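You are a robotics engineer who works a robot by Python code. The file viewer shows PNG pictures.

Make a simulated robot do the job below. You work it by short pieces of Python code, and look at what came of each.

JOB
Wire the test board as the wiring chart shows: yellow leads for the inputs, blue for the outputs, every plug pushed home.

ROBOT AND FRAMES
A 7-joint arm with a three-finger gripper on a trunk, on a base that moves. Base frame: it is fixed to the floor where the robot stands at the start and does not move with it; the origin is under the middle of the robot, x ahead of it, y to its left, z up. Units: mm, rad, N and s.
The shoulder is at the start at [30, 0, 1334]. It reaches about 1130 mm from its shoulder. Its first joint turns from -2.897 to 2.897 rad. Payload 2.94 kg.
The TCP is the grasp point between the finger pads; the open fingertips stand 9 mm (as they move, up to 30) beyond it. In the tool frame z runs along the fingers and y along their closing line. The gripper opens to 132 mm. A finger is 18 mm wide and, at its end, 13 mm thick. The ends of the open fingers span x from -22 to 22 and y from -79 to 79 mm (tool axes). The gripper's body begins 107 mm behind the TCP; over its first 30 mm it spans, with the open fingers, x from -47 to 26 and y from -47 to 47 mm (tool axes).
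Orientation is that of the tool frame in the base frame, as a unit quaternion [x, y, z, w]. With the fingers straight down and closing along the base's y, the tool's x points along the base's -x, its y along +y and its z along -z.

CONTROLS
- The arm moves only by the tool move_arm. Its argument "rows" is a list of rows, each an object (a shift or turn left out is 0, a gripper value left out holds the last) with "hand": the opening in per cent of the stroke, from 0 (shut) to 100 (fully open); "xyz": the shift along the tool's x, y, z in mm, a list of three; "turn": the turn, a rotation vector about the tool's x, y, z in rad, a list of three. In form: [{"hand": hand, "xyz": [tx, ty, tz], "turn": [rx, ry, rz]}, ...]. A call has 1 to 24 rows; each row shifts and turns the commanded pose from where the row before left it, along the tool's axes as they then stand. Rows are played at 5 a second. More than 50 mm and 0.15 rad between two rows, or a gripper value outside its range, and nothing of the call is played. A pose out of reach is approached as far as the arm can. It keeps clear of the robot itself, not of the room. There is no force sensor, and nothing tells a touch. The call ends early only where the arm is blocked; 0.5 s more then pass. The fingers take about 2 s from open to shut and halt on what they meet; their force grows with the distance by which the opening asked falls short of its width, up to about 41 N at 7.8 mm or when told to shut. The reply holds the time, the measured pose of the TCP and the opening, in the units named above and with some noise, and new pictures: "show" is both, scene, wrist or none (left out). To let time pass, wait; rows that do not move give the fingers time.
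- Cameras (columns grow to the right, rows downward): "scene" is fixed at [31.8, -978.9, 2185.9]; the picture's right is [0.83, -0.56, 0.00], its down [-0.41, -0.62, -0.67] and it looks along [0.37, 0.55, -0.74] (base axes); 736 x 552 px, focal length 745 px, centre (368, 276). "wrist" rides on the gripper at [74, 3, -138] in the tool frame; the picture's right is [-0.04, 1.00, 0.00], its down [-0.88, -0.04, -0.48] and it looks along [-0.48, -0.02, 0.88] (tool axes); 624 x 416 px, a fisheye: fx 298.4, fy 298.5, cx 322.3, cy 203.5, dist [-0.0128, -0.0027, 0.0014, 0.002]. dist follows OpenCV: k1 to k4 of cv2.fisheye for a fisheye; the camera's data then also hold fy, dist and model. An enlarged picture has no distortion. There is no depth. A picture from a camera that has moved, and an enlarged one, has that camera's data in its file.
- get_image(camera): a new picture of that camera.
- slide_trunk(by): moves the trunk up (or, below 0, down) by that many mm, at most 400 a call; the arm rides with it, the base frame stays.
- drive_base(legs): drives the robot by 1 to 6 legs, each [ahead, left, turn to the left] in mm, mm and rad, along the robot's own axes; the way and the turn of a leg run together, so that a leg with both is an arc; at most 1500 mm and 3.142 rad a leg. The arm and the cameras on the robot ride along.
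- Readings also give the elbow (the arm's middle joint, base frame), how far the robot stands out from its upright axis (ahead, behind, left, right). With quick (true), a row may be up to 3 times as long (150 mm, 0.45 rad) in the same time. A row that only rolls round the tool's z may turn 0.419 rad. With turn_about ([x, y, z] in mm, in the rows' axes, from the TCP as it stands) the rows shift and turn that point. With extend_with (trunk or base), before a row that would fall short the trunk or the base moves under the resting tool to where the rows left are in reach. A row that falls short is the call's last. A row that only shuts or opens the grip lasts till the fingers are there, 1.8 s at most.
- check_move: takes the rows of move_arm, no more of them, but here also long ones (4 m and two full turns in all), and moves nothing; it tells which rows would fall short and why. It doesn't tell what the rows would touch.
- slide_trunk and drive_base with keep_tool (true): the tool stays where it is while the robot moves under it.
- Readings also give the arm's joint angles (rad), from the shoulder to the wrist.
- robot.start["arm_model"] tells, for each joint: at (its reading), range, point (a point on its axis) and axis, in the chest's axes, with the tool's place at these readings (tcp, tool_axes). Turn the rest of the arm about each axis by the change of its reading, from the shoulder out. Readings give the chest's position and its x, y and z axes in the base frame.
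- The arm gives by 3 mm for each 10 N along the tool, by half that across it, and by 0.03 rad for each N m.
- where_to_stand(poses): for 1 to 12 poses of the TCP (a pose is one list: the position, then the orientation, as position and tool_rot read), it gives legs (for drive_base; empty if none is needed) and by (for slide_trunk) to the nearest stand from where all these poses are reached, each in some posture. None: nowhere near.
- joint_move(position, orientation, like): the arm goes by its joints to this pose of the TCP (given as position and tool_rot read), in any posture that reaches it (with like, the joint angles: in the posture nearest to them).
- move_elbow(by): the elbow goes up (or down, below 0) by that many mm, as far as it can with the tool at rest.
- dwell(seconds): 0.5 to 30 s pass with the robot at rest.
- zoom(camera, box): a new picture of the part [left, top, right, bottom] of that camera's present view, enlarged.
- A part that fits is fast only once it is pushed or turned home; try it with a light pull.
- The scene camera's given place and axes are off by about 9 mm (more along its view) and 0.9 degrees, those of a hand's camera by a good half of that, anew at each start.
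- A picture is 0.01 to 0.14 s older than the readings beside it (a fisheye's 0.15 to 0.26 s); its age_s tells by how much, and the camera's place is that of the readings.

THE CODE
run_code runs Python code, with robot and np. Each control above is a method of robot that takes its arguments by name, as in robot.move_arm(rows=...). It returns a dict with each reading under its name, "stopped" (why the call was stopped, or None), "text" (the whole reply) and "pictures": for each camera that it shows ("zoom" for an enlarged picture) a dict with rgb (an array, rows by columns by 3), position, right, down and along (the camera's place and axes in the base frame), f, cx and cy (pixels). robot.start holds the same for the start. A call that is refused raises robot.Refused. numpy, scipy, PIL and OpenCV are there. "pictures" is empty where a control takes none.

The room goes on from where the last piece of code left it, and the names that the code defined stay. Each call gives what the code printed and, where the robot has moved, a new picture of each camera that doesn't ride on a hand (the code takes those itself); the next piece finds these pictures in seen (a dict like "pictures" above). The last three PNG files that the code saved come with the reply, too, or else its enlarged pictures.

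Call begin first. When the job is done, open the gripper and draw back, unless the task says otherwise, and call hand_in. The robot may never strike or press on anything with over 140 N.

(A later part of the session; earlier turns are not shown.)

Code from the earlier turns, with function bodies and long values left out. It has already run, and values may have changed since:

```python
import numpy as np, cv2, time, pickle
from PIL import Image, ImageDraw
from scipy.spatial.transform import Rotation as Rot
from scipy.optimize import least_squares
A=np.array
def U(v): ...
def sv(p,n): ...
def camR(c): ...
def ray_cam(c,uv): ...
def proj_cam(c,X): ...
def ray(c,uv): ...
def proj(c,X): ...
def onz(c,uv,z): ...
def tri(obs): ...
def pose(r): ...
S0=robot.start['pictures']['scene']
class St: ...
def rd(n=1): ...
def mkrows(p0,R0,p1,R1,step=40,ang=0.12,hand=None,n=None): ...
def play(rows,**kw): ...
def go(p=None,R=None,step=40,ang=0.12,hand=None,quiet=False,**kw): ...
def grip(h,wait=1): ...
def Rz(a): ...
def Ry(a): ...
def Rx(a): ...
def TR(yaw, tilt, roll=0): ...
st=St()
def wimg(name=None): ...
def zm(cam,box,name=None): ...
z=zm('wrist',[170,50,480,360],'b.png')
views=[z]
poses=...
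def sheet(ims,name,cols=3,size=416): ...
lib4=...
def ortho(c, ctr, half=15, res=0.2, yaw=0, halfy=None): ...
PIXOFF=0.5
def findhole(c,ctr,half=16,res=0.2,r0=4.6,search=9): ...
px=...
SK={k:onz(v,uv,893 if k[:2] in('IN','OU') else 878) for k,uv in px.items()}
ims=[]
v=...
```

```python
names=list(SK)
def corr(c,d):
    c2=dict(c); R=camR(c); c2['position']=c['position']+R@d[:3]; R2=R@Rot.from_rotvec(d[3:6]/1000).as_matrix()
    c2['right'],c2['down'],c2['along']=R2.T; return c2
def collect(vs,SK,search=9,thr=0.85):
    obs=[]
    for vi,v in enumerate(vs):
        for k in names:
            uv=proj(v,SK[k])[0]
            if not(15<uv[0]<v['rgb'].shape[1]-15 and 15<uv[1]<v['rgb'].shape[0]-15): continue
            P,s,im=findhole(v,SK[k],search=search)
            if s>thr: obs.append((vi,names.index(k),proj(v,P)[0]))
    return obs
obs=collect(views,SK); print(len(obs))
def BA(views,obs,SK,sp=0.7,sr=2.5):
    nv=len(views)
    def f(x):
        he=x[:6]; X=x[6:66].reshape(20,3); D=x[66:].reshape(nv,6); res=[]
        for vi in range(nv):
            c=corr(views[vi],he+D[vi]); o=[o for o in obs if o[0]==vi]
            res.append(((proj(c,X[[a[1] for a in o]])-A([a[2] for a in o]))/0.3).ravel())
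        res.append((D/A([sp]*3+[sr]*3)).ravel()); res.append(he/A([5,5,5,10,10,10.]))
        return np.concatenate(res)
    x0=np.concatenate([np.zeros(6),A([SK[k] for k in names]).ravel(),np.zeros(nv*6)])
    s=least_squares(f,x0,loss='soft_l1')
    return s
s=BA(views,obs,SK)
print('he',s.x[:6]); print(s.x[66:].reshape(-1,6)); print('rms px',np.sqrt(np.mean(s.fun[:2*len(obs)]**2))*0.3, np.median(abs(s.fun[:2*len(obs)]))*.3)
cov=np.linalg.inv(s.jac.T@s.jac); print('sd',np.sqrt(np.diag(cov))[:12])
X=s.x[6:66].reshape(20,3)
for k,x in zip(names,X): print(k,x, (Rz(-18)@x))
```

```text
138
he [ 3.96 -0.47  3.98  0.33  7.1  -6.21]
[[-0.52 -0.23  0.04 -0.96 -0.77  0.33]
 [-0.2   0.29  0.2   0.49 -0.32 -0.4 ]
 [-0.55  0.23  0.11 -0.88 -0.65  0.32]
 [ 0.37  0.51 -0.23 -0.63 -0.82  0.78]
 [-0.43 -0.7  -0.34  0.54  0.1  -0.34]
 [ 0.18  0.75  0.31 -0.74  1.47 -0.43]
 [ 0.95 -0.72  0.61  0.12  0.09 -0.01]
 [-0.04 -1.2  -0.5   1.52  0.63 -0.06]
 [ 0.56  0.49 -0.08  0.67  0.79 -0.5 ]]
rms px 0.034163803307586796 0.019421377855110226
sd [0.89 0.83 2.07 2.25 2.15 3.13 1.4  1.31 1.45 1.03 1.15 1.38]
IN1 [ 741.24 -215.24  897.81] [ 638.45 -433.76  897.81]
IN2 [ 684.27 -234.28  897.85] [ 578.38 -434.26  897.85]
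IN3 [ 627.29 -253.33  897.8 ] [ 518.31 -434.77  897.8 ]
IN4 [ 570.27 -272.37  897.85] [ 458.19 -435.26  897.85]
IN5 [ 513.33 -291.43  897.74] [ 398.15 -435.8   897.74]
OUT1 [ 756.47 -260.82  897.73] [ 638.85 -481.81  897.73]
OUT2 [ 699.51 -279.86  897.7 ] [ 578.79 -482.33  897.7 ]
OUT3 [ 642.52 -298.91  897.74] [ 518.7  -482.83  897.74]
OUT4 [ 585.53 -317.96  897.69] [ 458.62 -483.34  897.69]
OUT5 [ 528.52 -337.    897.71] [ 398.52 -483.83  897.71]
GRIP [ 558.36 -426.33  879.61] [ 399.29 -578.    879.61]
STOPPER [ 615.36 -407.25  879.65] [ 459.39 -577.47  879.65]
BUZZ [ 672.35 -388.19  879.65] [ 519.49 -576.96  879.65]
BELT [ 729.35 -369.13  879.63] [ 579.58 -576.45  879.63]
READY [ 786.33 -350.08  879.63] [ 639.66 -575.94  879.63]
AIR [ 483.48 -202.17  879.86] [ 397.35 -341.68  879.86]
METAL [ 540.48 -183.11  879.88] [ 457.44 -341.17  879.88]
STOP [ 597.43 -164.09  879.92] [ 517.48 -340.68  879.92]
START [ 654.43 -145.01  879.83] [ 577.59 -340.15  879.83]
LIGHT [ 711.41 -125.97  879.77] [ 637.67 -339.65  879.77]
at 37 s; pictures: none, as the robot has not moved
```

```python
s=BA(views,obs,SK,0.6,0.9); print('he',s.x[:6]); print(s.x[66:].reshape(-1,6).std(0))
HE=s.x[:6].copy(); X=s.x[6:66].reshape(20,3); SK={k:x.copy() for k,x in zip(names,X)}
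print(np.linalg.norm(SK['IN1']-SK['IN5']), SK['IN1'],SK['IN5'],SK['AIR'],SK['READY'])
go([480,-520,1080],TR(19,0)); rd(1)
zs=[zm('scene',[300,270,480,405]),zm('scene',[380,300,560,435])]
SC=np.zeros(6)
# coarse by hand
pts=[('IN5',(384.5,394.5)),('OUT5',(404.5,406)),('IN1',(448.5,317.5)),('GRIP',(442,437.5)),('AIR',(351,376)),('READY',(503,356.5)),('LIGHT',(414.5,305))]
s1=least_squares(lambda d:np.concatenate([(proj(corr(S0,d),A([SK[k] for k,_ in pts]))-A([u for _,u in pts])).ravel(),d/A([9,9,15,15,15,15])]),np.zeros(6)); print(s1.x,s1.fun)
SC=s1.x
o2=collect([corr(z,SC) for z in zs],SK,search=4,thr=0.6); print(len(o2))
s2=least_squares(lambda d:np.concatenate([(proj(corr(zs[a],d),SK[names[b]])[0]-uv)/0.2 for a,b,uv in o2]+[d/A([9,9,15,15,15,15])]),SC,loss='soft_l1'); print(s2.x,np.abs(s2.fun[:-6]).mean()*.2)
SC=s2.x
print(grip(12,2)); 
wimg('a.png')
```

```text
he [ 3.82 -0.57  4.3   0.6   7.46 -5.  ]
[0.52 0.7  0.36 0.39 0.31 0.36]
239.8153291131786 [ 740.82 -215.66  898.02] [ 513.29 -291.41  897.85] [ 483.61 -202.29  880.15] [ 785.71 -350.27  879.72]
go [ 480. -520. 1080.] err [ 0.  -1.6  0.1] rot err mrad [ 3. -4.  2.] open 131.8 q [0.862, 0.635, 0.386, 1.276, 0.009, 0.84, -1.203]
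[-3.57 -7.9  -0.04 -2.41 -6.82 14.98] [ 0.25 -0.52 -0.59  0.15  0.87  2.37  0.44 -1.89 -2.1  -0.11  1.36 -0.38 -0.31  0.45 -0.4  -0.88 -0.   -0.16 -0.45  1.  ]
11
[-6.1   3.84 30.82  1.71 -4.38 13.14] 0.10135424229500828
15.9
at 43 s; pictures: scene, a.png
```

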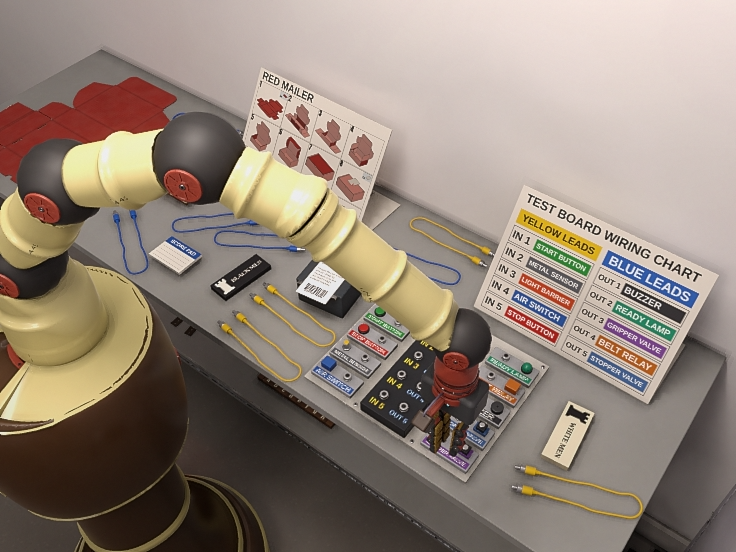

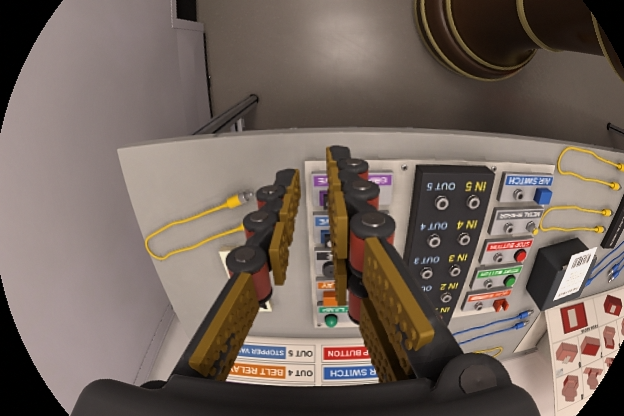

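```python
def cS(c): return corr(c,SC)
def cW(c): return corr(c,HE)
def szoom(P,half=60,name=None,asp=4/3):
    c=cS(S0); uv=proj(c,P)[0]; h=half*c['f']/np.linalg.norm(A(P)-c['position'])
    box=[uv[0]-h*asp,uv[1]-h,uv[0]+h*asp,uv[1]+h]
    return cS(zm('scene',box,name))
P=A([620,-380,1300.])
d=U(P-S0['position']); zt=U(np.cross(d,[0,0,1])); xt=-d; Rv=np.stack([xt,np.cross(zt,xt),zt],1); print(Rv)
go([560,-450,1250],TR(-30,30)); go(P,Rv); rd(2)
g1=szoom(P-zt*40,85,'a.png')
zs=[zm('scene',[300,270,480,405]),zm('scene',[380,300,560,435]),zm('scene',[370,360,550,495])]
go(P,Rv@Rz(90)); rd(2)
g2=szoom(P-zt*40,85,'b.png')
sheet(zs,'c.png',3,500)
```

```text
[[-0.48 -0.51  0.71]
 [-0.49 -0.52 -0.7 ]
 [ 0.73 -0.69  0.  ]]
go [ 560. -450. 1250.] err [0.1 1.5 3. ] rot err mrad [-0. -2. -2.] open 15.9 q [0.749, 0.192, 0.436, 1.611, 0.297, 0.401, -0.469]
go [ 620. -380. 1300.] err [-0.8  1.8  1.3] rot err mrad [-4. -2.  5.] open 15.9 q [0.452, -0.276, 1.389, 1.393, -2.751, 0.979, 0.531]
go [ 620. -380. 1300.] err [-0.8  1.6  2.8] rot err mrad [-0. -3. -2.] open 15.9 q [0.45, -0.328, 1.506, 1.302, -2.737, 0.955, 2.089]
at 55 s; pictures: scene, a.png, b.png, c.png
```

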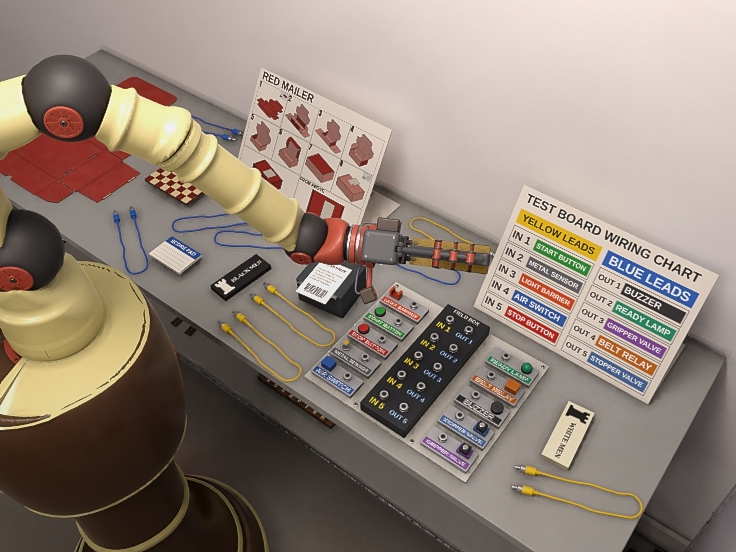

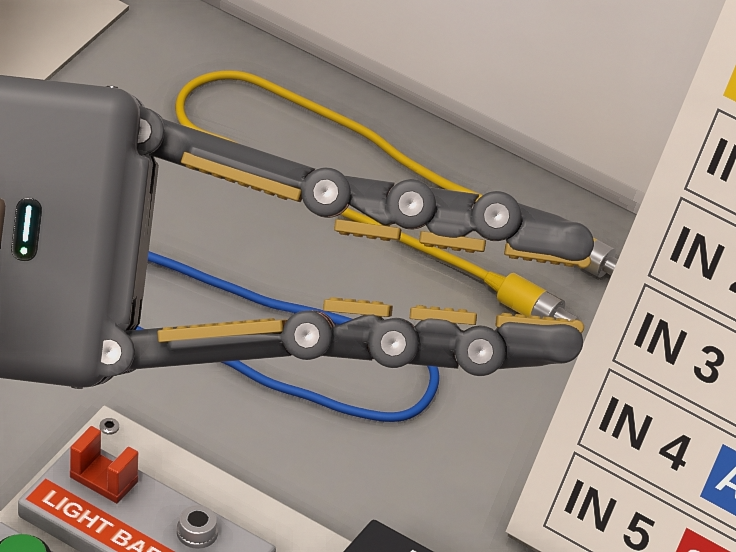

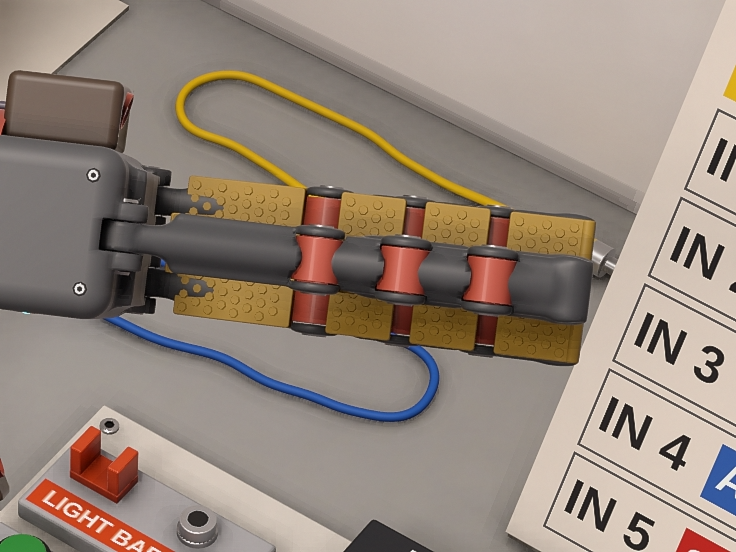

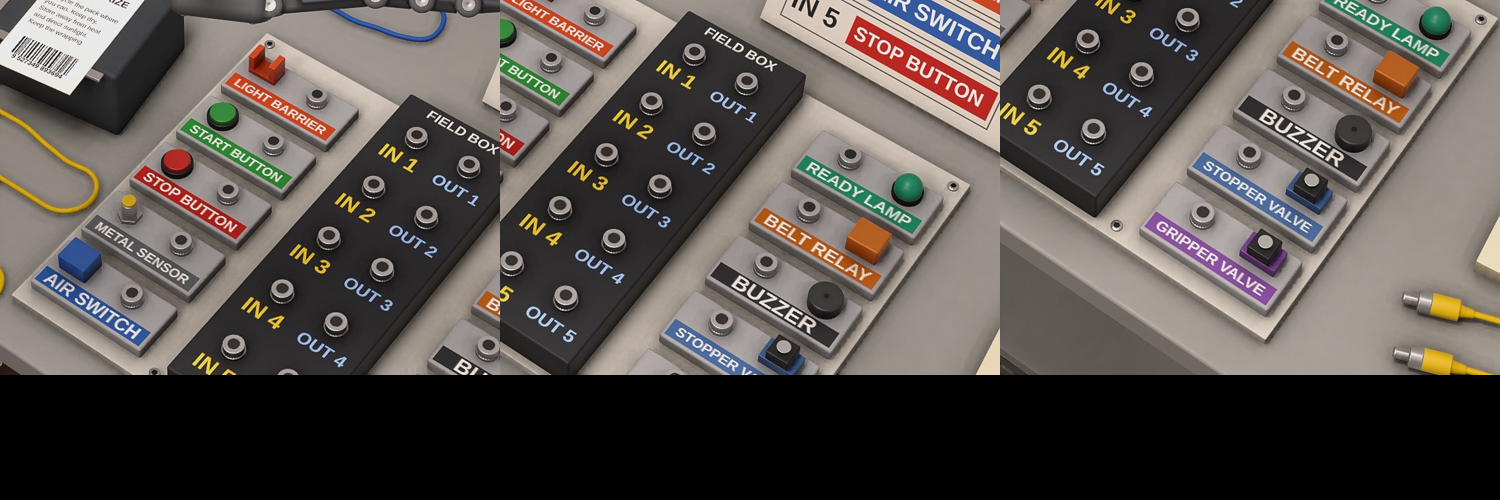

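```python
o2=collect([corr(z,s1.x) for z in zs],SK,search=6,thr=0.6); print(len(o2))
s2=least_squares(lambda d:np.concatenate([(proj(corr(zs[a],d),SK[names[b]])[0]-uv)/0.2 for a,b,uv in o2]+[d/A([9,9,15,15,15,15])]),SC,loss='soft_l1'); print(s2.x,np.abs(s2.fun[:-6]).mean()*.2)
SCold=SC; SC=s2.x
def recorr(c):
    c=dict(c)
    for k in ('position','right','down','along'): c[k]=S0[k]
    return cS(c)
g1=recorr(g1); g2=recorr(g2)
def toolgrid(c,plane,off,name,rng=((-40,41,10),(-120,41,10))):
    I=Image.fromarray(c['rgb']); D=ImageDraw.Draw(I)
    for a in range(*rng[0]):
        for z in range(*rng[1]):
            q=A([a,off,z]) if plane=='xz' else A([off,a,z])
            uv=proj(c,c['tp']+c['tR']@q)[0]-0.5
            col=(0,255,255) if (a==0 or z==0) else (255,0,255)
            D.ellipse([uv[0]-1.5,uv[1]-1.5,uv[0]+1.5,uv[1]+1.5],fill=col)
    I=I.resize((I.width*3//2,I.height*3//2),Image.LANCZOS); I.save(name)
toolgrid(g1,'yz',10,'a.png'); toolgrid(g2,'xz',0,'b.png')
```

```text
40
[-4.45  2.98 31.3   1.11 -5.41 13.44] 0.04253444456673457
at 55 s; pictures: a.png, b.png
```

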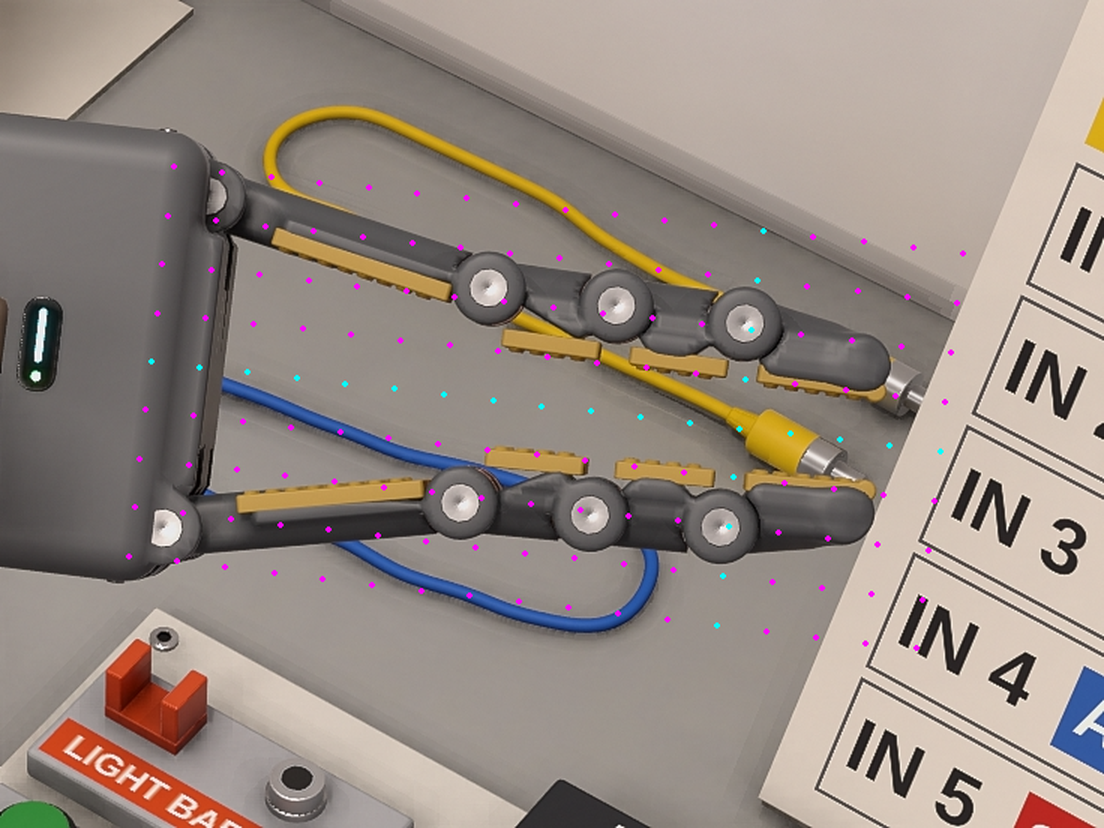

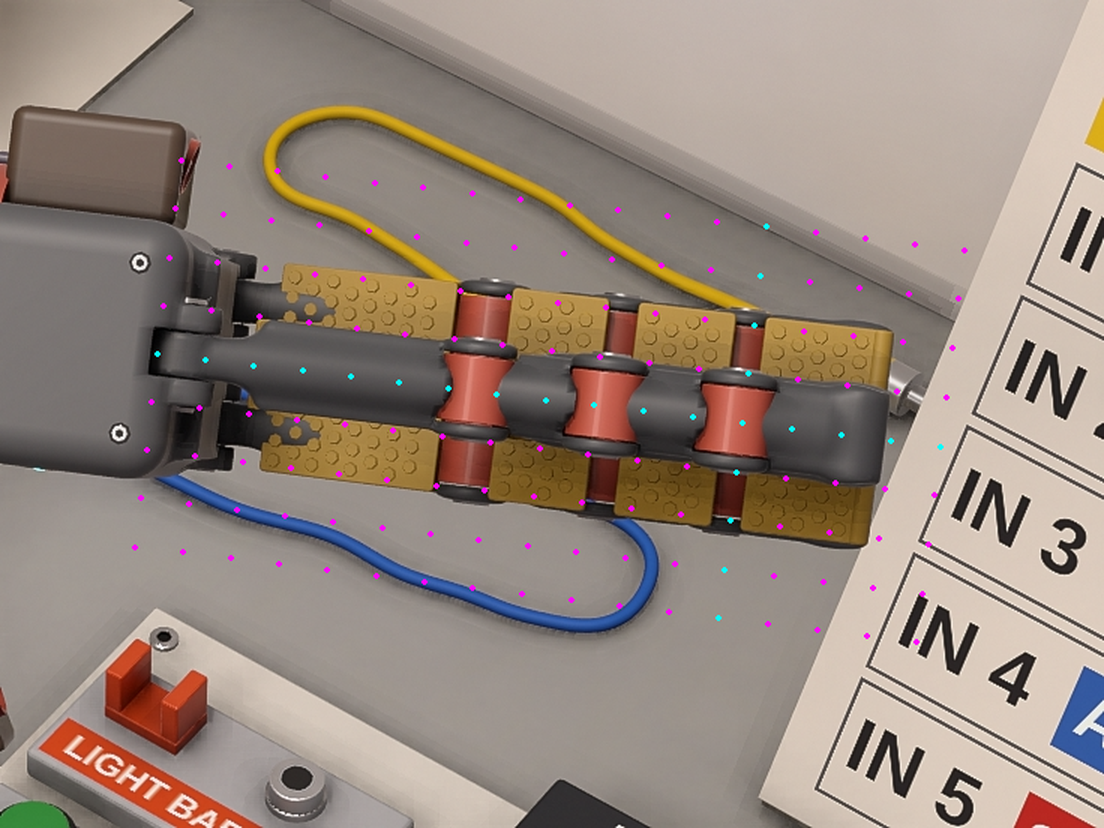

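```python
def jm(p,R,like=None):
    kw={} if like is None else {'like':[float(v) for v in like]}
    r=robot.joint_move(position=[float(v) for v in p],orientation=[float(v) for v in Rot.from_matrix(R).as_quat()],**kw); st.last=r
    if r['stopped']: print('STOPPED',r['stopped']); st.p,st.R=pose(r)
    else: st.p,st.R=A(p,float),R.copy()
    pm,Rm=pose(r); print('jm',p,'err',pm-p,np.round(Rot.from_matrix(Rm@R.T).as_rotvec()*1000),r['joint angles'])
    return r
BY=np.degrees(np.arctan2(*(SK['IN1']-SK['IN5'])[[1,0]])); BO=(SK['IN3']+SK['OUT3'])/2; BO[2]=0; print(BY,BO)
def B(u,v,z): return BO+Rz(BY)@A([u,v,z],float)
def toB(P): return (A(P)-BO)@Rz(BY)
for k in names: print(k,toB(SK[k]))
jm([500,-200,1200],TR(BY,-20),[0.4,0.4,0.5,1.4,-0.3,1.1,-0.5]); grip(100)
go(B(-80,330,1100),TR(BY,-28)); rd(2)
def wz(box=[170,50,480,360],name=None): return cW(zm('wrist',box,name))
L1=wz(name='a.png')
go(B(-120,330,1010),TR(BY+90,-10)); rd(2)
L2=wz(name='b.png')
```

```text
18.41510123958958 [ 634.68 -276.28    0.  ]
IN1 [119.86  23.99 898.02]
IN2 [ 59.96  23.99 897.99]
IN3 [  0.    23.99 897.93]
IN4 [-60.02  24.01 897.98]
IN5 [-119.96   23.99  897.85]
OUT1 [119.88 -23.97 897.88]
OUT2 [ 59.97 -23.99 897.81]
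OUT3 [ -0.   -23.99 897.83]
OUT4 [-59.99 -23.99 897.78]
OUT5 [-120.    -23.96  897.82]
GRIP [-120.02 -117.97  879.67]
STOPPER [ -60.01 -117.97  879.69]
BUZZ [  -0.01 -117.95  879.7 ]
BELT [  59.97 -117.93  879.7 ]
READY [ 119.92 -117.91  879.72]
AIR [-119.96  117.92  880.15]
METAL [-59.98 117.94 880.12]
STOP [ -0.04 117.92 880.17]
START [ 59.94 117.93 880.1 ]
LIGHT [119.85 117.9  880.1 ]
jm [500, -200, 1200] err [-0.8  1.2 -0.2] [4. 4. 4.] [0.302, 0.159, 0.728, 1.389, -0.216, 1.161, -0.51]
go [ 454.53   11.55 1100.  ] err [0.07 0.25 0.4 ] rot err mrad [ 2. -1. -1.] open 131.7 q [-0.093, 0.216, 0.822, 1.47, -0.117, 1.108, -0.15]
go [ 416.58   -1.08 1010.  ] err [-1.18  0.88 -1.1 ] rot err mrad [-4. -2.  1.] open 131.7 q [-0.117, -0.021, 1.018, 1.84, -0.59, 0.314, -1.211]
at 70 s; pictures: scene, a.png, b.png
```

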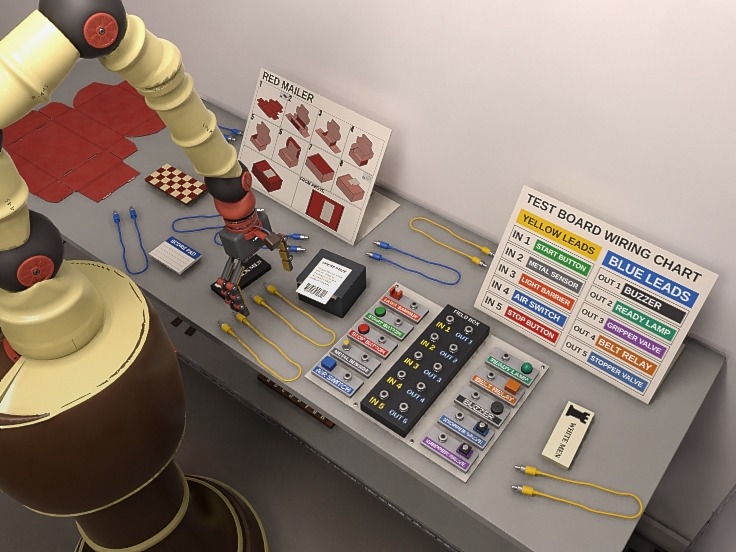

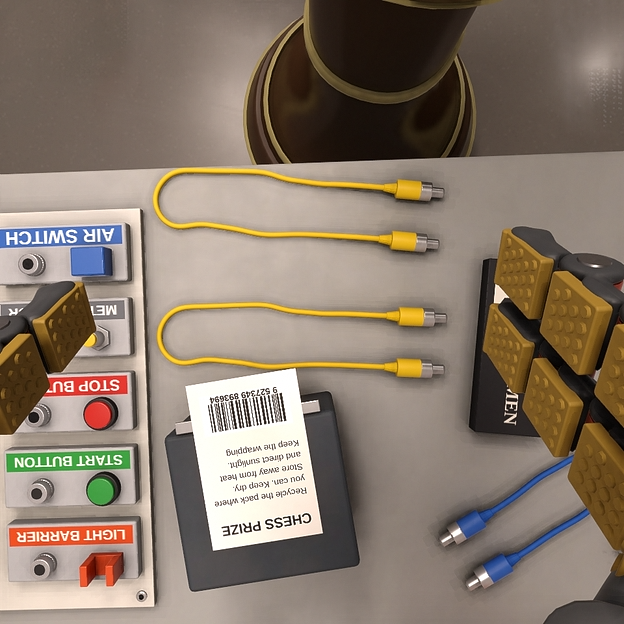

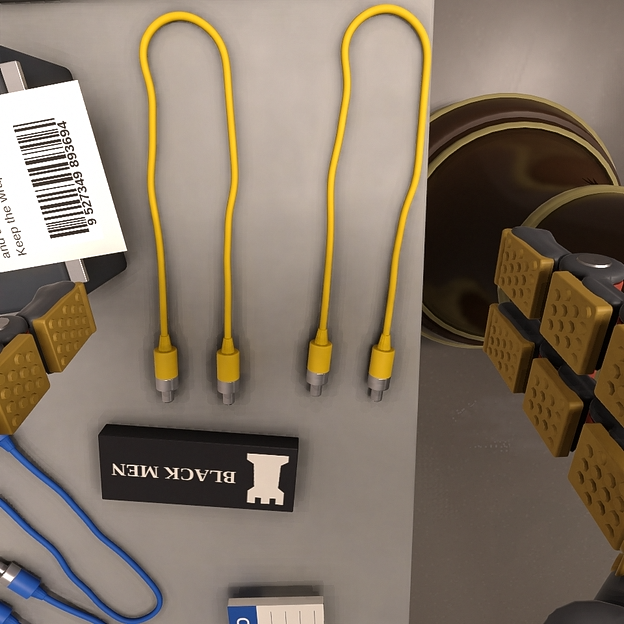

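```python
def wzoom(P,half=30,name=None):
    c=cW(wimg()); uv=proj(c,P)[0]; h=half*c['f']/np.linalg.norm(A(P)-c['position'])
    return wz([uv[0]-h,uv[1]-h,uv[0]+h,uv[1]+h],name)
for a,b in [((409,188),(382,362)),((404,241),(320,358)),((410,317),(228,365)),((409,367),(166,364))]:
    X,res=tri([(L1,a),(L2,b)]); print(X,toB(X),res)
for a,b in [((186,384),(127,251)),((297,369),(78,81))][::-1]: pass
X,res=tri([(L1,(297,369)),(L2,(127,251))]); print('label',toB(X),res)
X,res=tri([(L1,(186,384)),(L2,(78,81))]); print('label',toB(X),res)
X,res=tri([(L1,(331,391)),(L2,(127,272))]); print('box',toB(X),res)
Pp=tri([(L1,(404,241)),(L2,(320,358))])[0]
go(B(-150,385,960),TR(BY+90,-28)); rd(2)
z1=wzoom(Pp,40,'a.png')
z2=szoom(Pp,45,'b.png')
im,X=ortho(z1,Pp,35,0.1,BY+90); sv(im,'c.png'); print(z1['position']-Pp)
```

```text
[337.68  68.97 856.7 ] [-172.72  421.39  856.7 ] [0.16 0.16]
[379.67  77.28 857.91] [-130.26  416.01  857.91] [0.6 0.6]
[437.66  99.69 857.74] [-68.16 418.95 857.74] [0.53 0.53]
[477.32 110.1  859.16] [-27.24 416.3  859.16] [0.07 0.07]
label [-36.49 327.29 920.1 ] [0.03 0.03]
label [-29.41 251.66 926.38] [0.37 0.37]
box [ -9.32 352.69 855.87] [0.37 0.37]
go [370.74  41.62 960.  ] err [ 0.96 -0.52  0.6 ] rot err mrad [-4. -5. -4.] open 131.7 q [-0.49, -0.169, 1.428, 1.614, -0.99, 0.593, -0.473]
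[-14.29 -38.03 255.5 ]
at 72 s; pictures: scene, a.png, b.png, c.png
```

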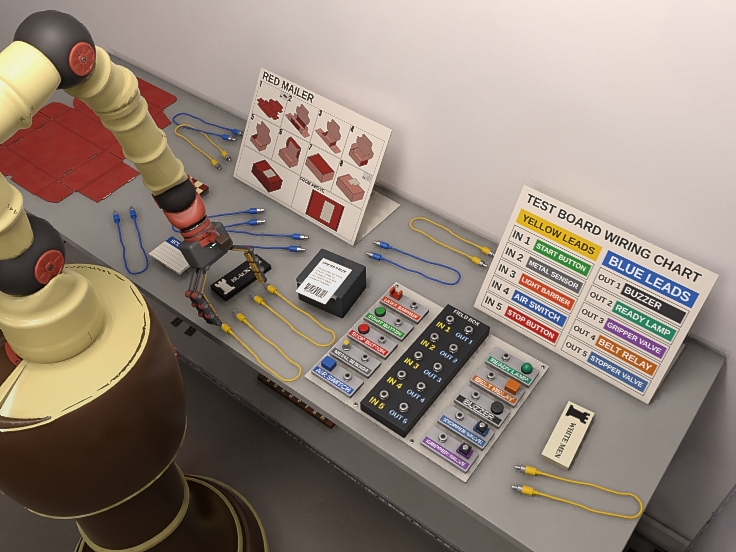

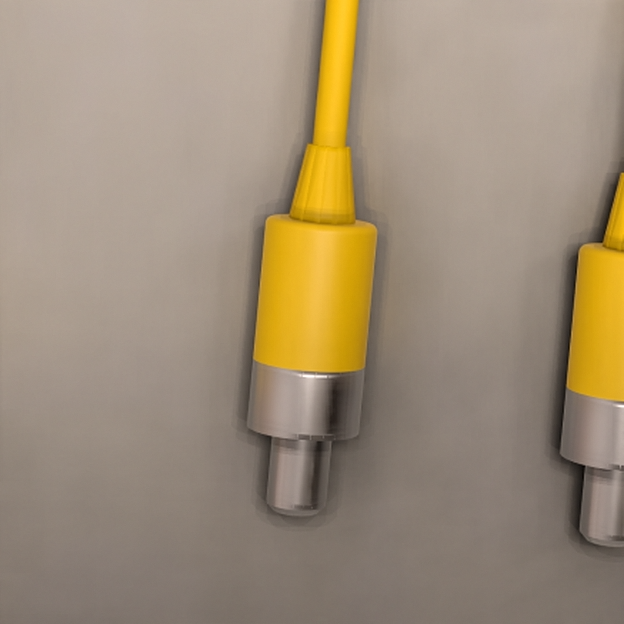

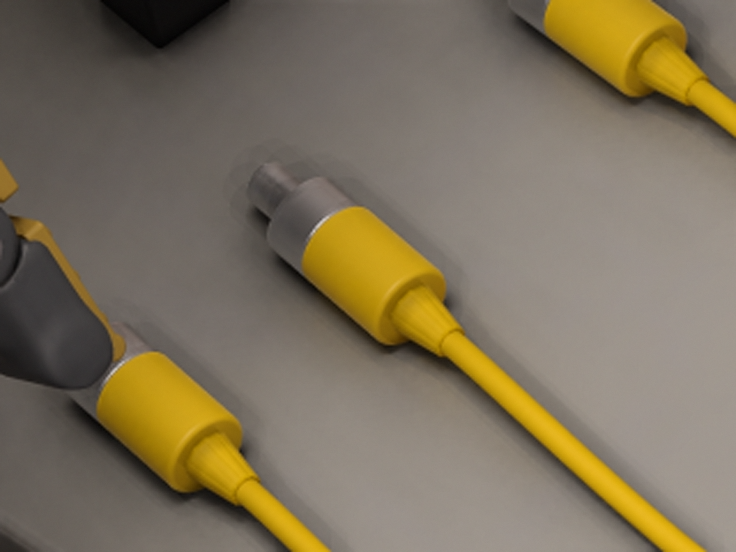

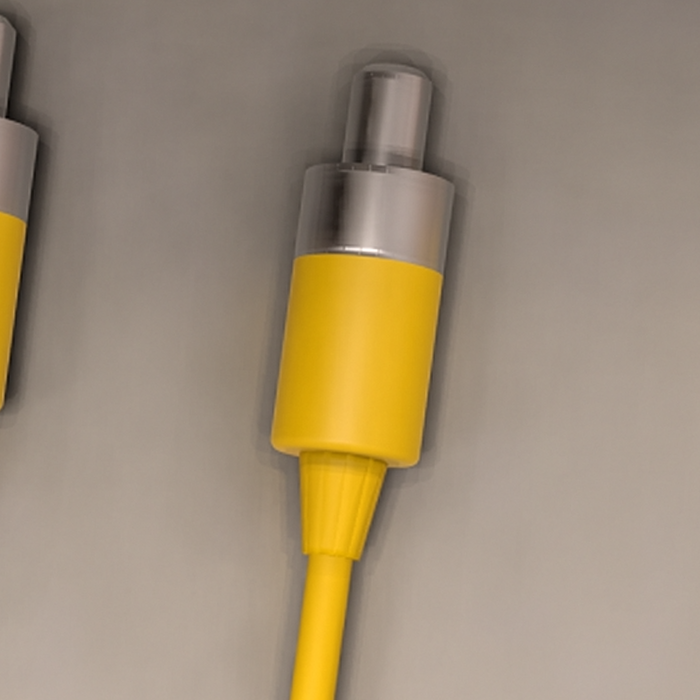

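```python
lib5=r'''
from scipy.optimize import minimize
ZT=850.0
def basis(a):
    a=U(a); e1=U(np.cross(a,[0,0,1.]) if abs(a[2])<0.9 else np.cross(a,[1.,0,0])); return e1,np.cross(a,e1)
_ph=np.linspace(0,2*np.pi,32,endpoint=False)
def ring(T,a,s,r):
    # T pin tip, a unit vector toward the tip, s distance back from the tip
    e1,e2=basis(a); return T-a*s+r*(np.cos(_ph)[:,None]*e1+np.sin(_ph)[:,None]*e2)
PARTS={'pin':[(0,3.0),(1.2,4.1),(11,4.1)],'collar':[(11,7.5),(20,7.5)],'body':[(20,7.5),(39,7.5),(40,6.5)],'boot':[(40,4.5),(50,3.0)]}
def hull(c,T,a,part):
    uv=proj(c,np.concatenate([ring(T,a,s,r) for s,r in PARTS[part]]))-0.5
    return cv2.convexHull(uv.astype(np.float32))[:,0]
def colmask(rgb,col):
    f=rgb.astype(np.float32); R,G,Bc=f[...,0],f[...,1],f[...,2]
    if col=='y': m=((np.minimum(R,G*1.2)-Bc)/(R+20)-0.33)/0.2
    else: m=((Bc-R)/(Bc+20)-0.12)/0.25
    return m.clip(0,1)
def render(c,T,a,shape,org=(0,0)):
    M=np.zeros(shape,np.uint8); o=['boot','body','collar','pin']
    if np.dot(a,c['position']-(T-20*a))<0: o=o[::-1]
    for p in o:
        h=hull(c,T,a,p)-A(org)
        cv2.fillConvexPoly(M,np.round(h*16).astype(np.int32),255 if p in('body','boot') else 0,cv2.LINE_AA,4)
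    return M.astype(np.float32)/255
def adir(yaw,pit=0):
    y,p=np.radians([yaw,pit]); return A([np.cos(y)*np.cos(p),np.sin(y)*np.cos(p),-np.sin(p)])
def fitplug(cs,C,yaw,col,free3=False,pit=0):
    # C: centre of the coloured body (s=30); returns C,yaw,pitch,cost
    data=[]
    for c in cs:
        uv=proj(c,C)[0]; h=int(30*c['f']/np.linalg.norm(C-c['position']))
        x0,y0=max(0,int(uv[0])-h),max(0,int(uv[1])-h); m=colmask(c['rgb'][y0:int(uv[1])+h,x0:int(uv[0])+h],col)
        data.append((c,(x0,y0),m,h/30))
    def un(x):
        return (C+A([x[0],x[1],x[3] if free3 else 0]), yaw+x[2]*3, pit+(x[4]*3 if free3 else 0))
    def f(x):
        Cc,y,p=un(x); a=adir(y,p); t=0
        for c,org,m,sc in data:
            M=render(c,Cc+30*a,a,m.shape,org); t+=float((M*(1-2*m)).sum())/sc**2
        return t/len(data)
    x=np.zeros(5 if free3 else 3)
    for k,sz in enumerate((3,1,0.4)):
        s=minimize(f,x,method='Nelder-Mead',options=dict(initial_simplex=np.vstack([x,x+sz*np.eye(len(x))]),xatol=0.02,fatol=0.02)); x=s.x
    return (*un(x),s.fun)
def overlay(c,T,a,name=None,col=(255,0,255),img=None):
    im=(c['rgb'] if img is None else img).copy()
    for p in PARTS:
        cv2.polylines(im,[np.round(hull(c,T,a,p)*16).astype(np.int32)],True,col,1,cv2.LINE_AA,4)
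    if name: sv(im,name)
    return im
'''
open('lib5.py','w').write(lib5); exec(lib5)
t=time.time()
print(fitplug([z1],A([Pp[0],Pp[1],857.5]),BY+85,'y'))
C,yw,pt,cost=fitplug([z1,z2],Pp,BY+85,'y',True); print(C,yw,pt,cost,time.time()-t)
print(fitplug([z1,L1,L2],Pp,BY+85,'y',True))
a=adir(yw,pt)
sheet([overlay(z1,C+30*a,a),overlay(z2,C+30*a,a)],'a.png',2,624)
```

```text
(array([380.82,  75.78, 857.5 ]), np.float64(100.97556182814235), 0, np.float64(-373.68859569028484))
[380.7   76.53 856.5 ] 101.84367383248765 -5.410682614899333 -377.4172411978449 4.103478193283081
(array([380.65,  75.63, 857.81]), np.float64(100.51110732318976), np.float64(-0.4709241184911894), np.float64(-394.2512495098345))
at 72 s; pictures: a.png
```

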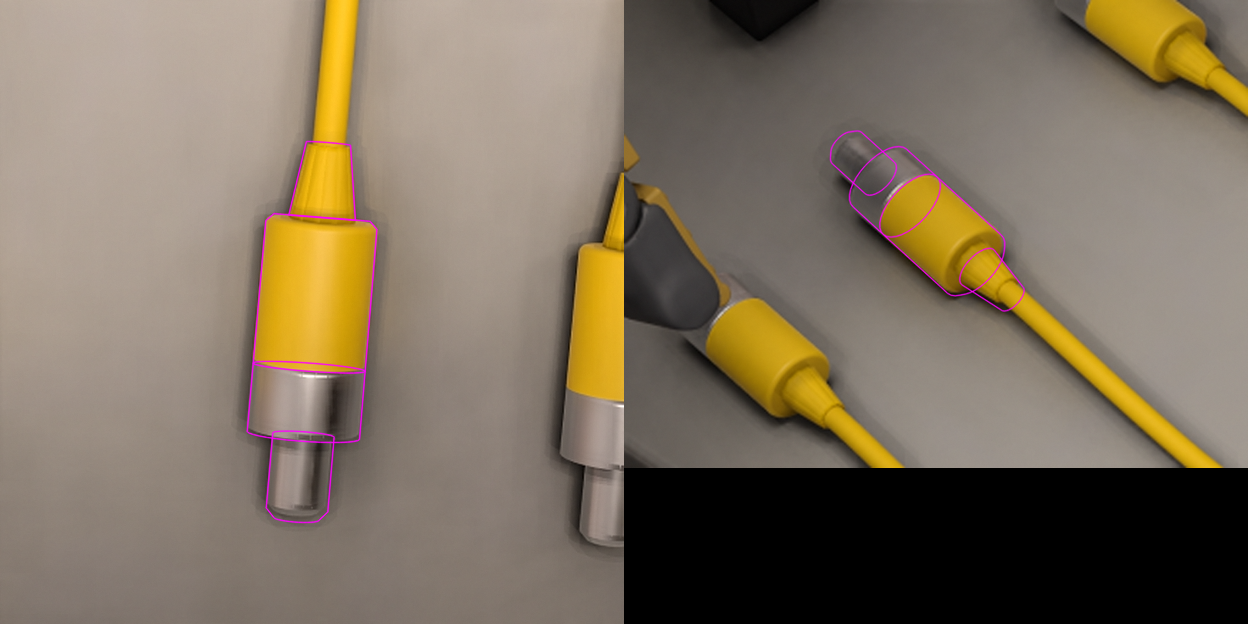

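```python
lib6=r'''
TIPZ=28.3
def settle(p=None,R=None,n=2,tol=0.8):
    # go and trim the aim so that the measured pose meets (p,R)
    go(p,R,quiet=True); 
    for i in range(n):
        pm,Rm,o=rd(2); e=A(p)-pm; er=Rot.from_matrix(R@Rm.T).as_rotvec()
        if np.linalg.norm(e)<tol and np.linalg.norm(er)<0.004: break
        go(st.p+e,Rot.from_rotvec(er).as_matrix()@st.R,quiet=True)
    pm,Rm,o=rd(1); return pm-A(p)
def pickpose(C,yaw,th,sx=31,clear=0.7,x0=6):
    R=TR(yaw,th); a=adir(yaw); t=np.radians(th)
    d=(7.5-clear)/np.cos(t)-(22-x0)*np.tan(t)
    q=A([x0,0,TIPZ-d]); P=C-a*(sx-30)
    at=R.T@a
    return P-R@q,R,q+at*sx,at
'''
open('lib6.py','w').write(lib6); exec(lib6)
C=A([380.65,75.65,857.6]); yw=100.7
p,R,Tt,at=pickpose(C,yw,15); print(p,Tt,at)
grip(22)
go(p+A([0,0,60]),R); print(settle(p+A([0,0,18]),R))
z1=wzoom(C,45,'a.png'); z2=szoom(C+A([0,0,10]),45,'b.png')
f=fitplug([z1],C,yw,'y'); print(f, z1['tR'].T@(f[0]-z1['tp']), z1['opening'] if 'opening' in z1 else st.last['opening'])
```

```text
[380.99  73.87 883.83] [-23.94   0.    33.57] [-0.97  0.    0.26]
go [380.99  73.87 943.83] err [ 0.11 -2.17  0.67] rot err mrad [ 0. -2.  2.] open 28.7 q [-0.009, -0.044, 1.325, 1.607, 0.733, 0.391, -2.45]
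[-0.09  0.33 -0.03]
(array([379.63,  76.42, 857.6 ]), np.float64(100.85097362439518), 0, np.float64(-392.6758026652573)) [ 9.05  0.85 43.33] 28.7
at 80 s; pictures: scene, a.png, b.png
```

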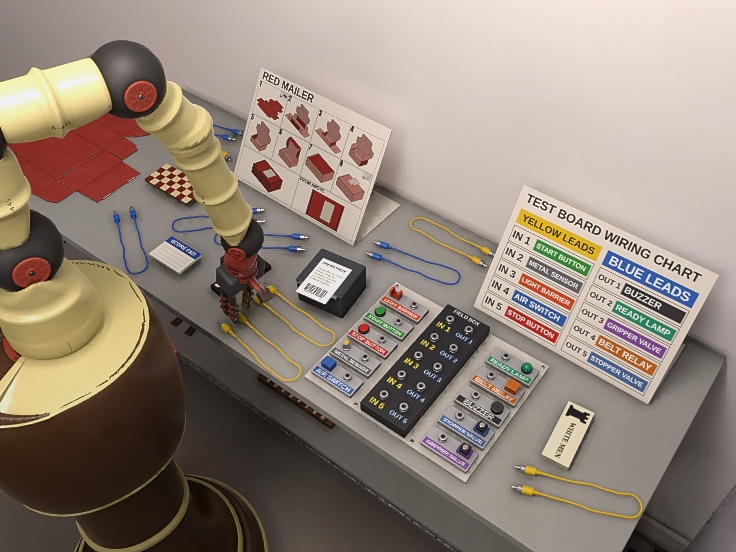

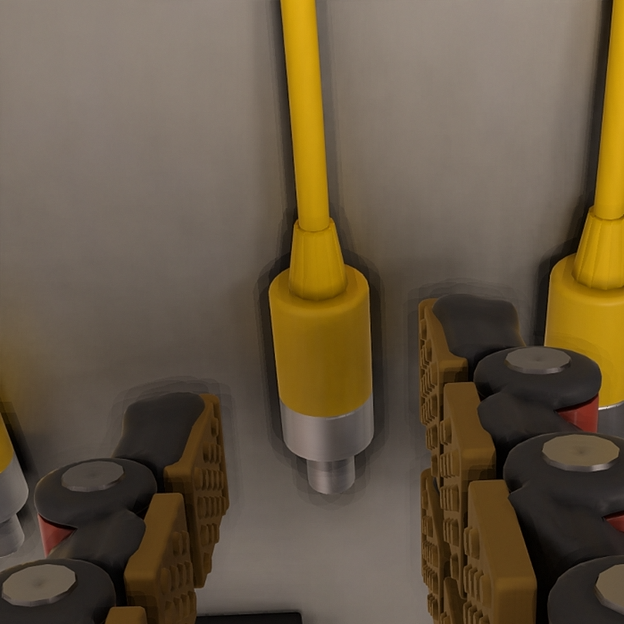

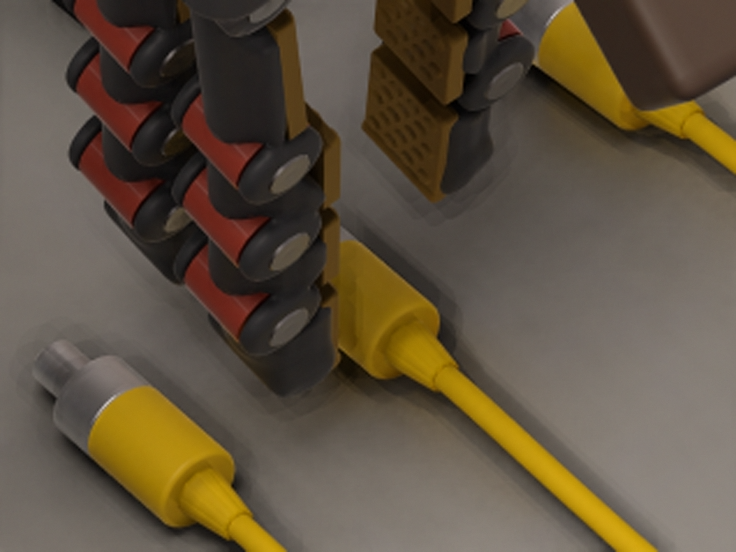

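```python
base=st.p.copy()-A([0,0,18])
cW0=cW(wimg())
uv=proj(cW0,C+A([0,0,18]))[0]; box=[uv[0]-50,uv[1]-50,uv[0]+50,uv[1]+50]
for dz in (6,4,3,2,1,0,-1):
    go(base+A([0,0,dz]),quiet=True); pm,Rm,o=rd(2)
    z=wz(box); f=fitplug([z],C,yw,'y')
    print(dz,pm-p,Rot.from_matrix(Rm@R.T).as_rotvec()*1000,proj(z,f[0])[0],f[0]-C,z['position']-pm,o)
sv(z,'a.png')
```

```text
6 [-1.39  1.53  6.72] [-1.05 -0.63  1.75] [327.5 279.3] [-1.34  0.02  0.  ] [  12.82 -102.36  110.77] 28.7
4 [-0.19  2.33  5.67] [-1.05 -0.63  1.75] [324.5  283.83] [-1.27  0.5   0.  ] [  11.42 -102.86  111.62] 28.7
3 [-1.59  1.38  4.17] [-1.05 -0.63  1.75] [319.12 293.97] [-1.42  1.66  0.  ] [  12.12 -100.8   111.02] 28.7
2 [-0.49  2.73  2.87] [-1.05 -0.63  1.75] [326.81 298.03] [-0.04  0.9   0.  ] [  13.41 -102.26  110.93] 28.7
1 [-2.09  0.73  2.17] [-1.05 -0.63  1.75] [324.67 314.09] [-1.36  1.2   0.  ] [  13.41 -101.16  110.72] 28.7
0 [-2.09  0.73  2.17] [-1.05 -0.63  1.75] [324.7  314.02] [-1.36  1.19  0.  ] [  13.41 -101.16  110.72] 28.7
-1 [-0.84  1.43  0.92] [-1.05 -0.63  1.75] [321.17 325.06] [-0.73  0.25  0.  ] [  12.66 -102.78  110.87] 28.7
at 91 s; pictures: scene, a.png
```

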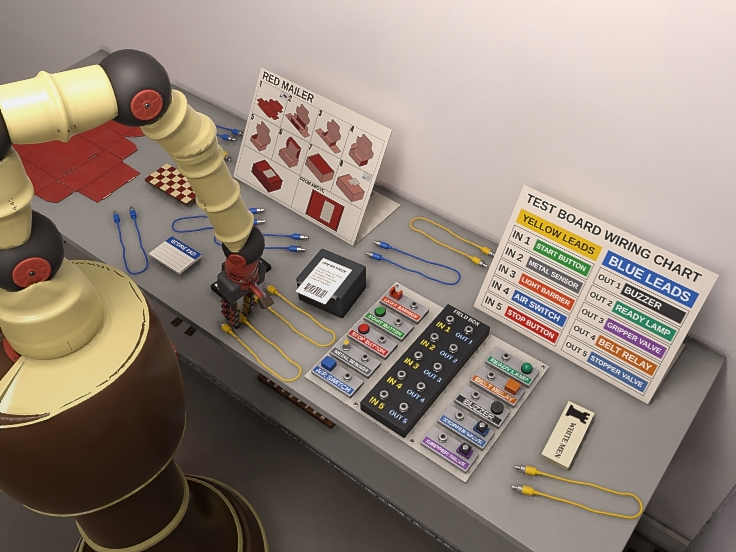

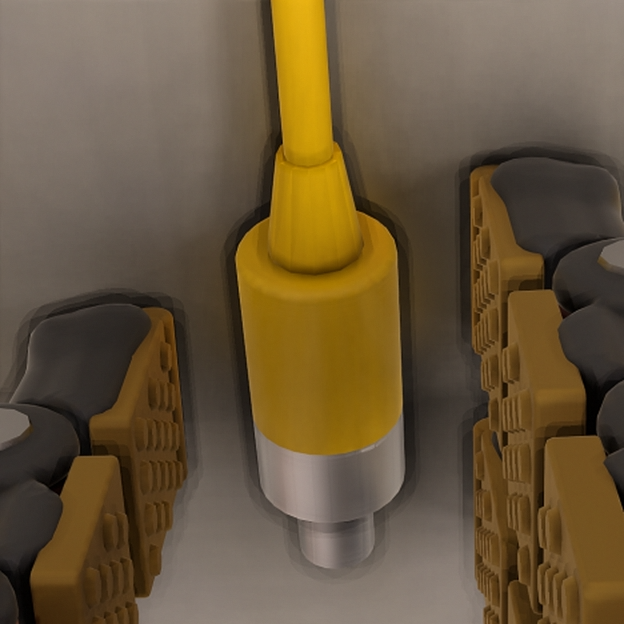

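```python
for dz in (-2,-3,-4,-5):
    go(base+A([0,0,dz]),quiet=True); pm,Rm,o=rd(2)
    z=wz(box); f=fitplug([z],C,yw,'y')
    print(dz,pm-p,Rot.from_matrix(Rm@R.T).as_rotvec()*1000,proj(z,f[0])[0],f[0]-C,z['position']-pm,o,st.last['joint angles'])
sv(z,'a.png')
```

```text
-2 [-0.89  1.43  0.97] [-1.05 -0.63  1.75] [321.33 325.09] [-0.75  0.25  0.  ] [  12.71 -102.78  110.82] 28.7 [-0.016, 0.045, 1.466, 1.428, 0.829, 0.353, -2.546]
-3 [-0.79  1.13  0.57] [0.22 0.9  1.91] [321.31 330.2 ] [-0.69  0.25  0.  ] [  12.91 -102.97  110.83] 28.7 [-0.014, 0.051, 1.464, 1.426, 0.826, 0.356, -2.545]
-4 [-1.19  1.13  0.37] [-2.84  3.43  2.31] [316.51 330.93] [-1.54  0.13  0.  ] [  12.1  -102.86  110.04] 28.7 [-0.016, 0.052, 1.463, 1.426, 0.822, 0.354, -2.539]
go [379.42  75.43 880.96] err [ 0.58 -0.43  3.14] rot err mrad [-4.  6.  4.] open 28.7 q [-0.016, 0.058, 1.457, 1.426, 0.817, 0.354, -2.534]
-5 [-0.89  1.13  0.27] [-4.66  7.85  0.09] [318.51 332.58] [-0.59  0.24  0.  ] [  13.29 -103.17  111.14] 28.7 [-0.017, 0.063, 1.452, 1.428, 0.813, 0.354, -2.529]
at 96 s; pictures: scene, a.png
```

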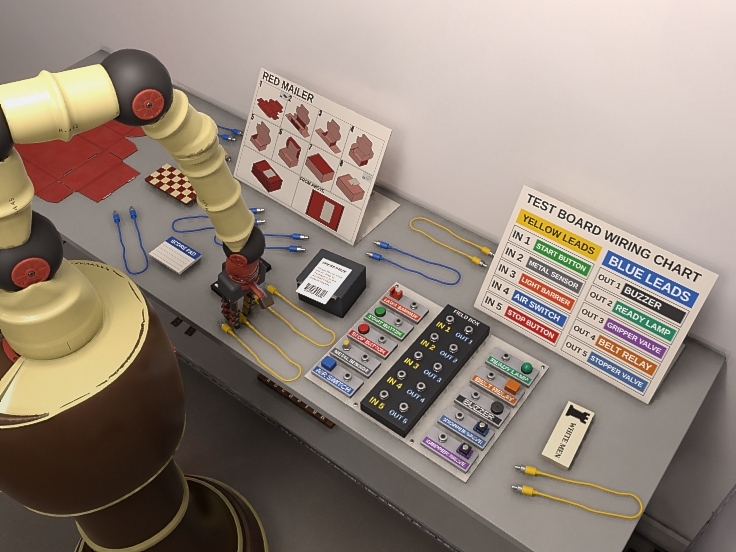

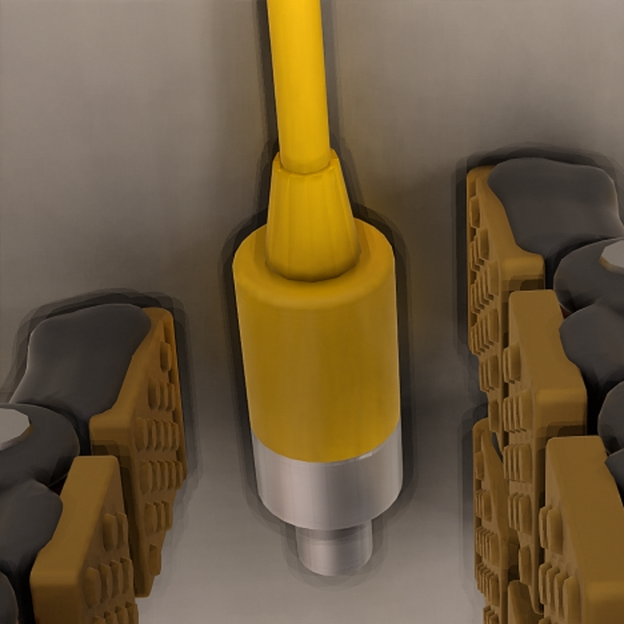

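```python
go(base+A([0,0,-2.5]),quiet=True); print(grip(15)); go(base+A([0,0,-3.3]),quiet=True); print(rd(1)[0]-p)
print(grip(8,2)); z0=wz(box); print(grip(0,2)); z1=wz(box)
go(base+A([0,0,25]),step=10); rd(1); z2=wz(box); print(st.last['opening'])
z3=szoom(C+A([0,0,30]),45)
sheet([z0,z1,z2,z3],'a.png',2,624)
```

```text
20.0
[ 0.11 -0.17 -0.83]
15.2
14.7
go [379.42  75.43 910.96] err [ 1.38 -0.93 -1.16] rot err mrad [0. 2. 4.] open 14.7 q [-0.014, -0.003, 1.419, 1.501, 0.784, 0.372, -2.498]
14.7
at 102 s; pictures: scene, a.png
```

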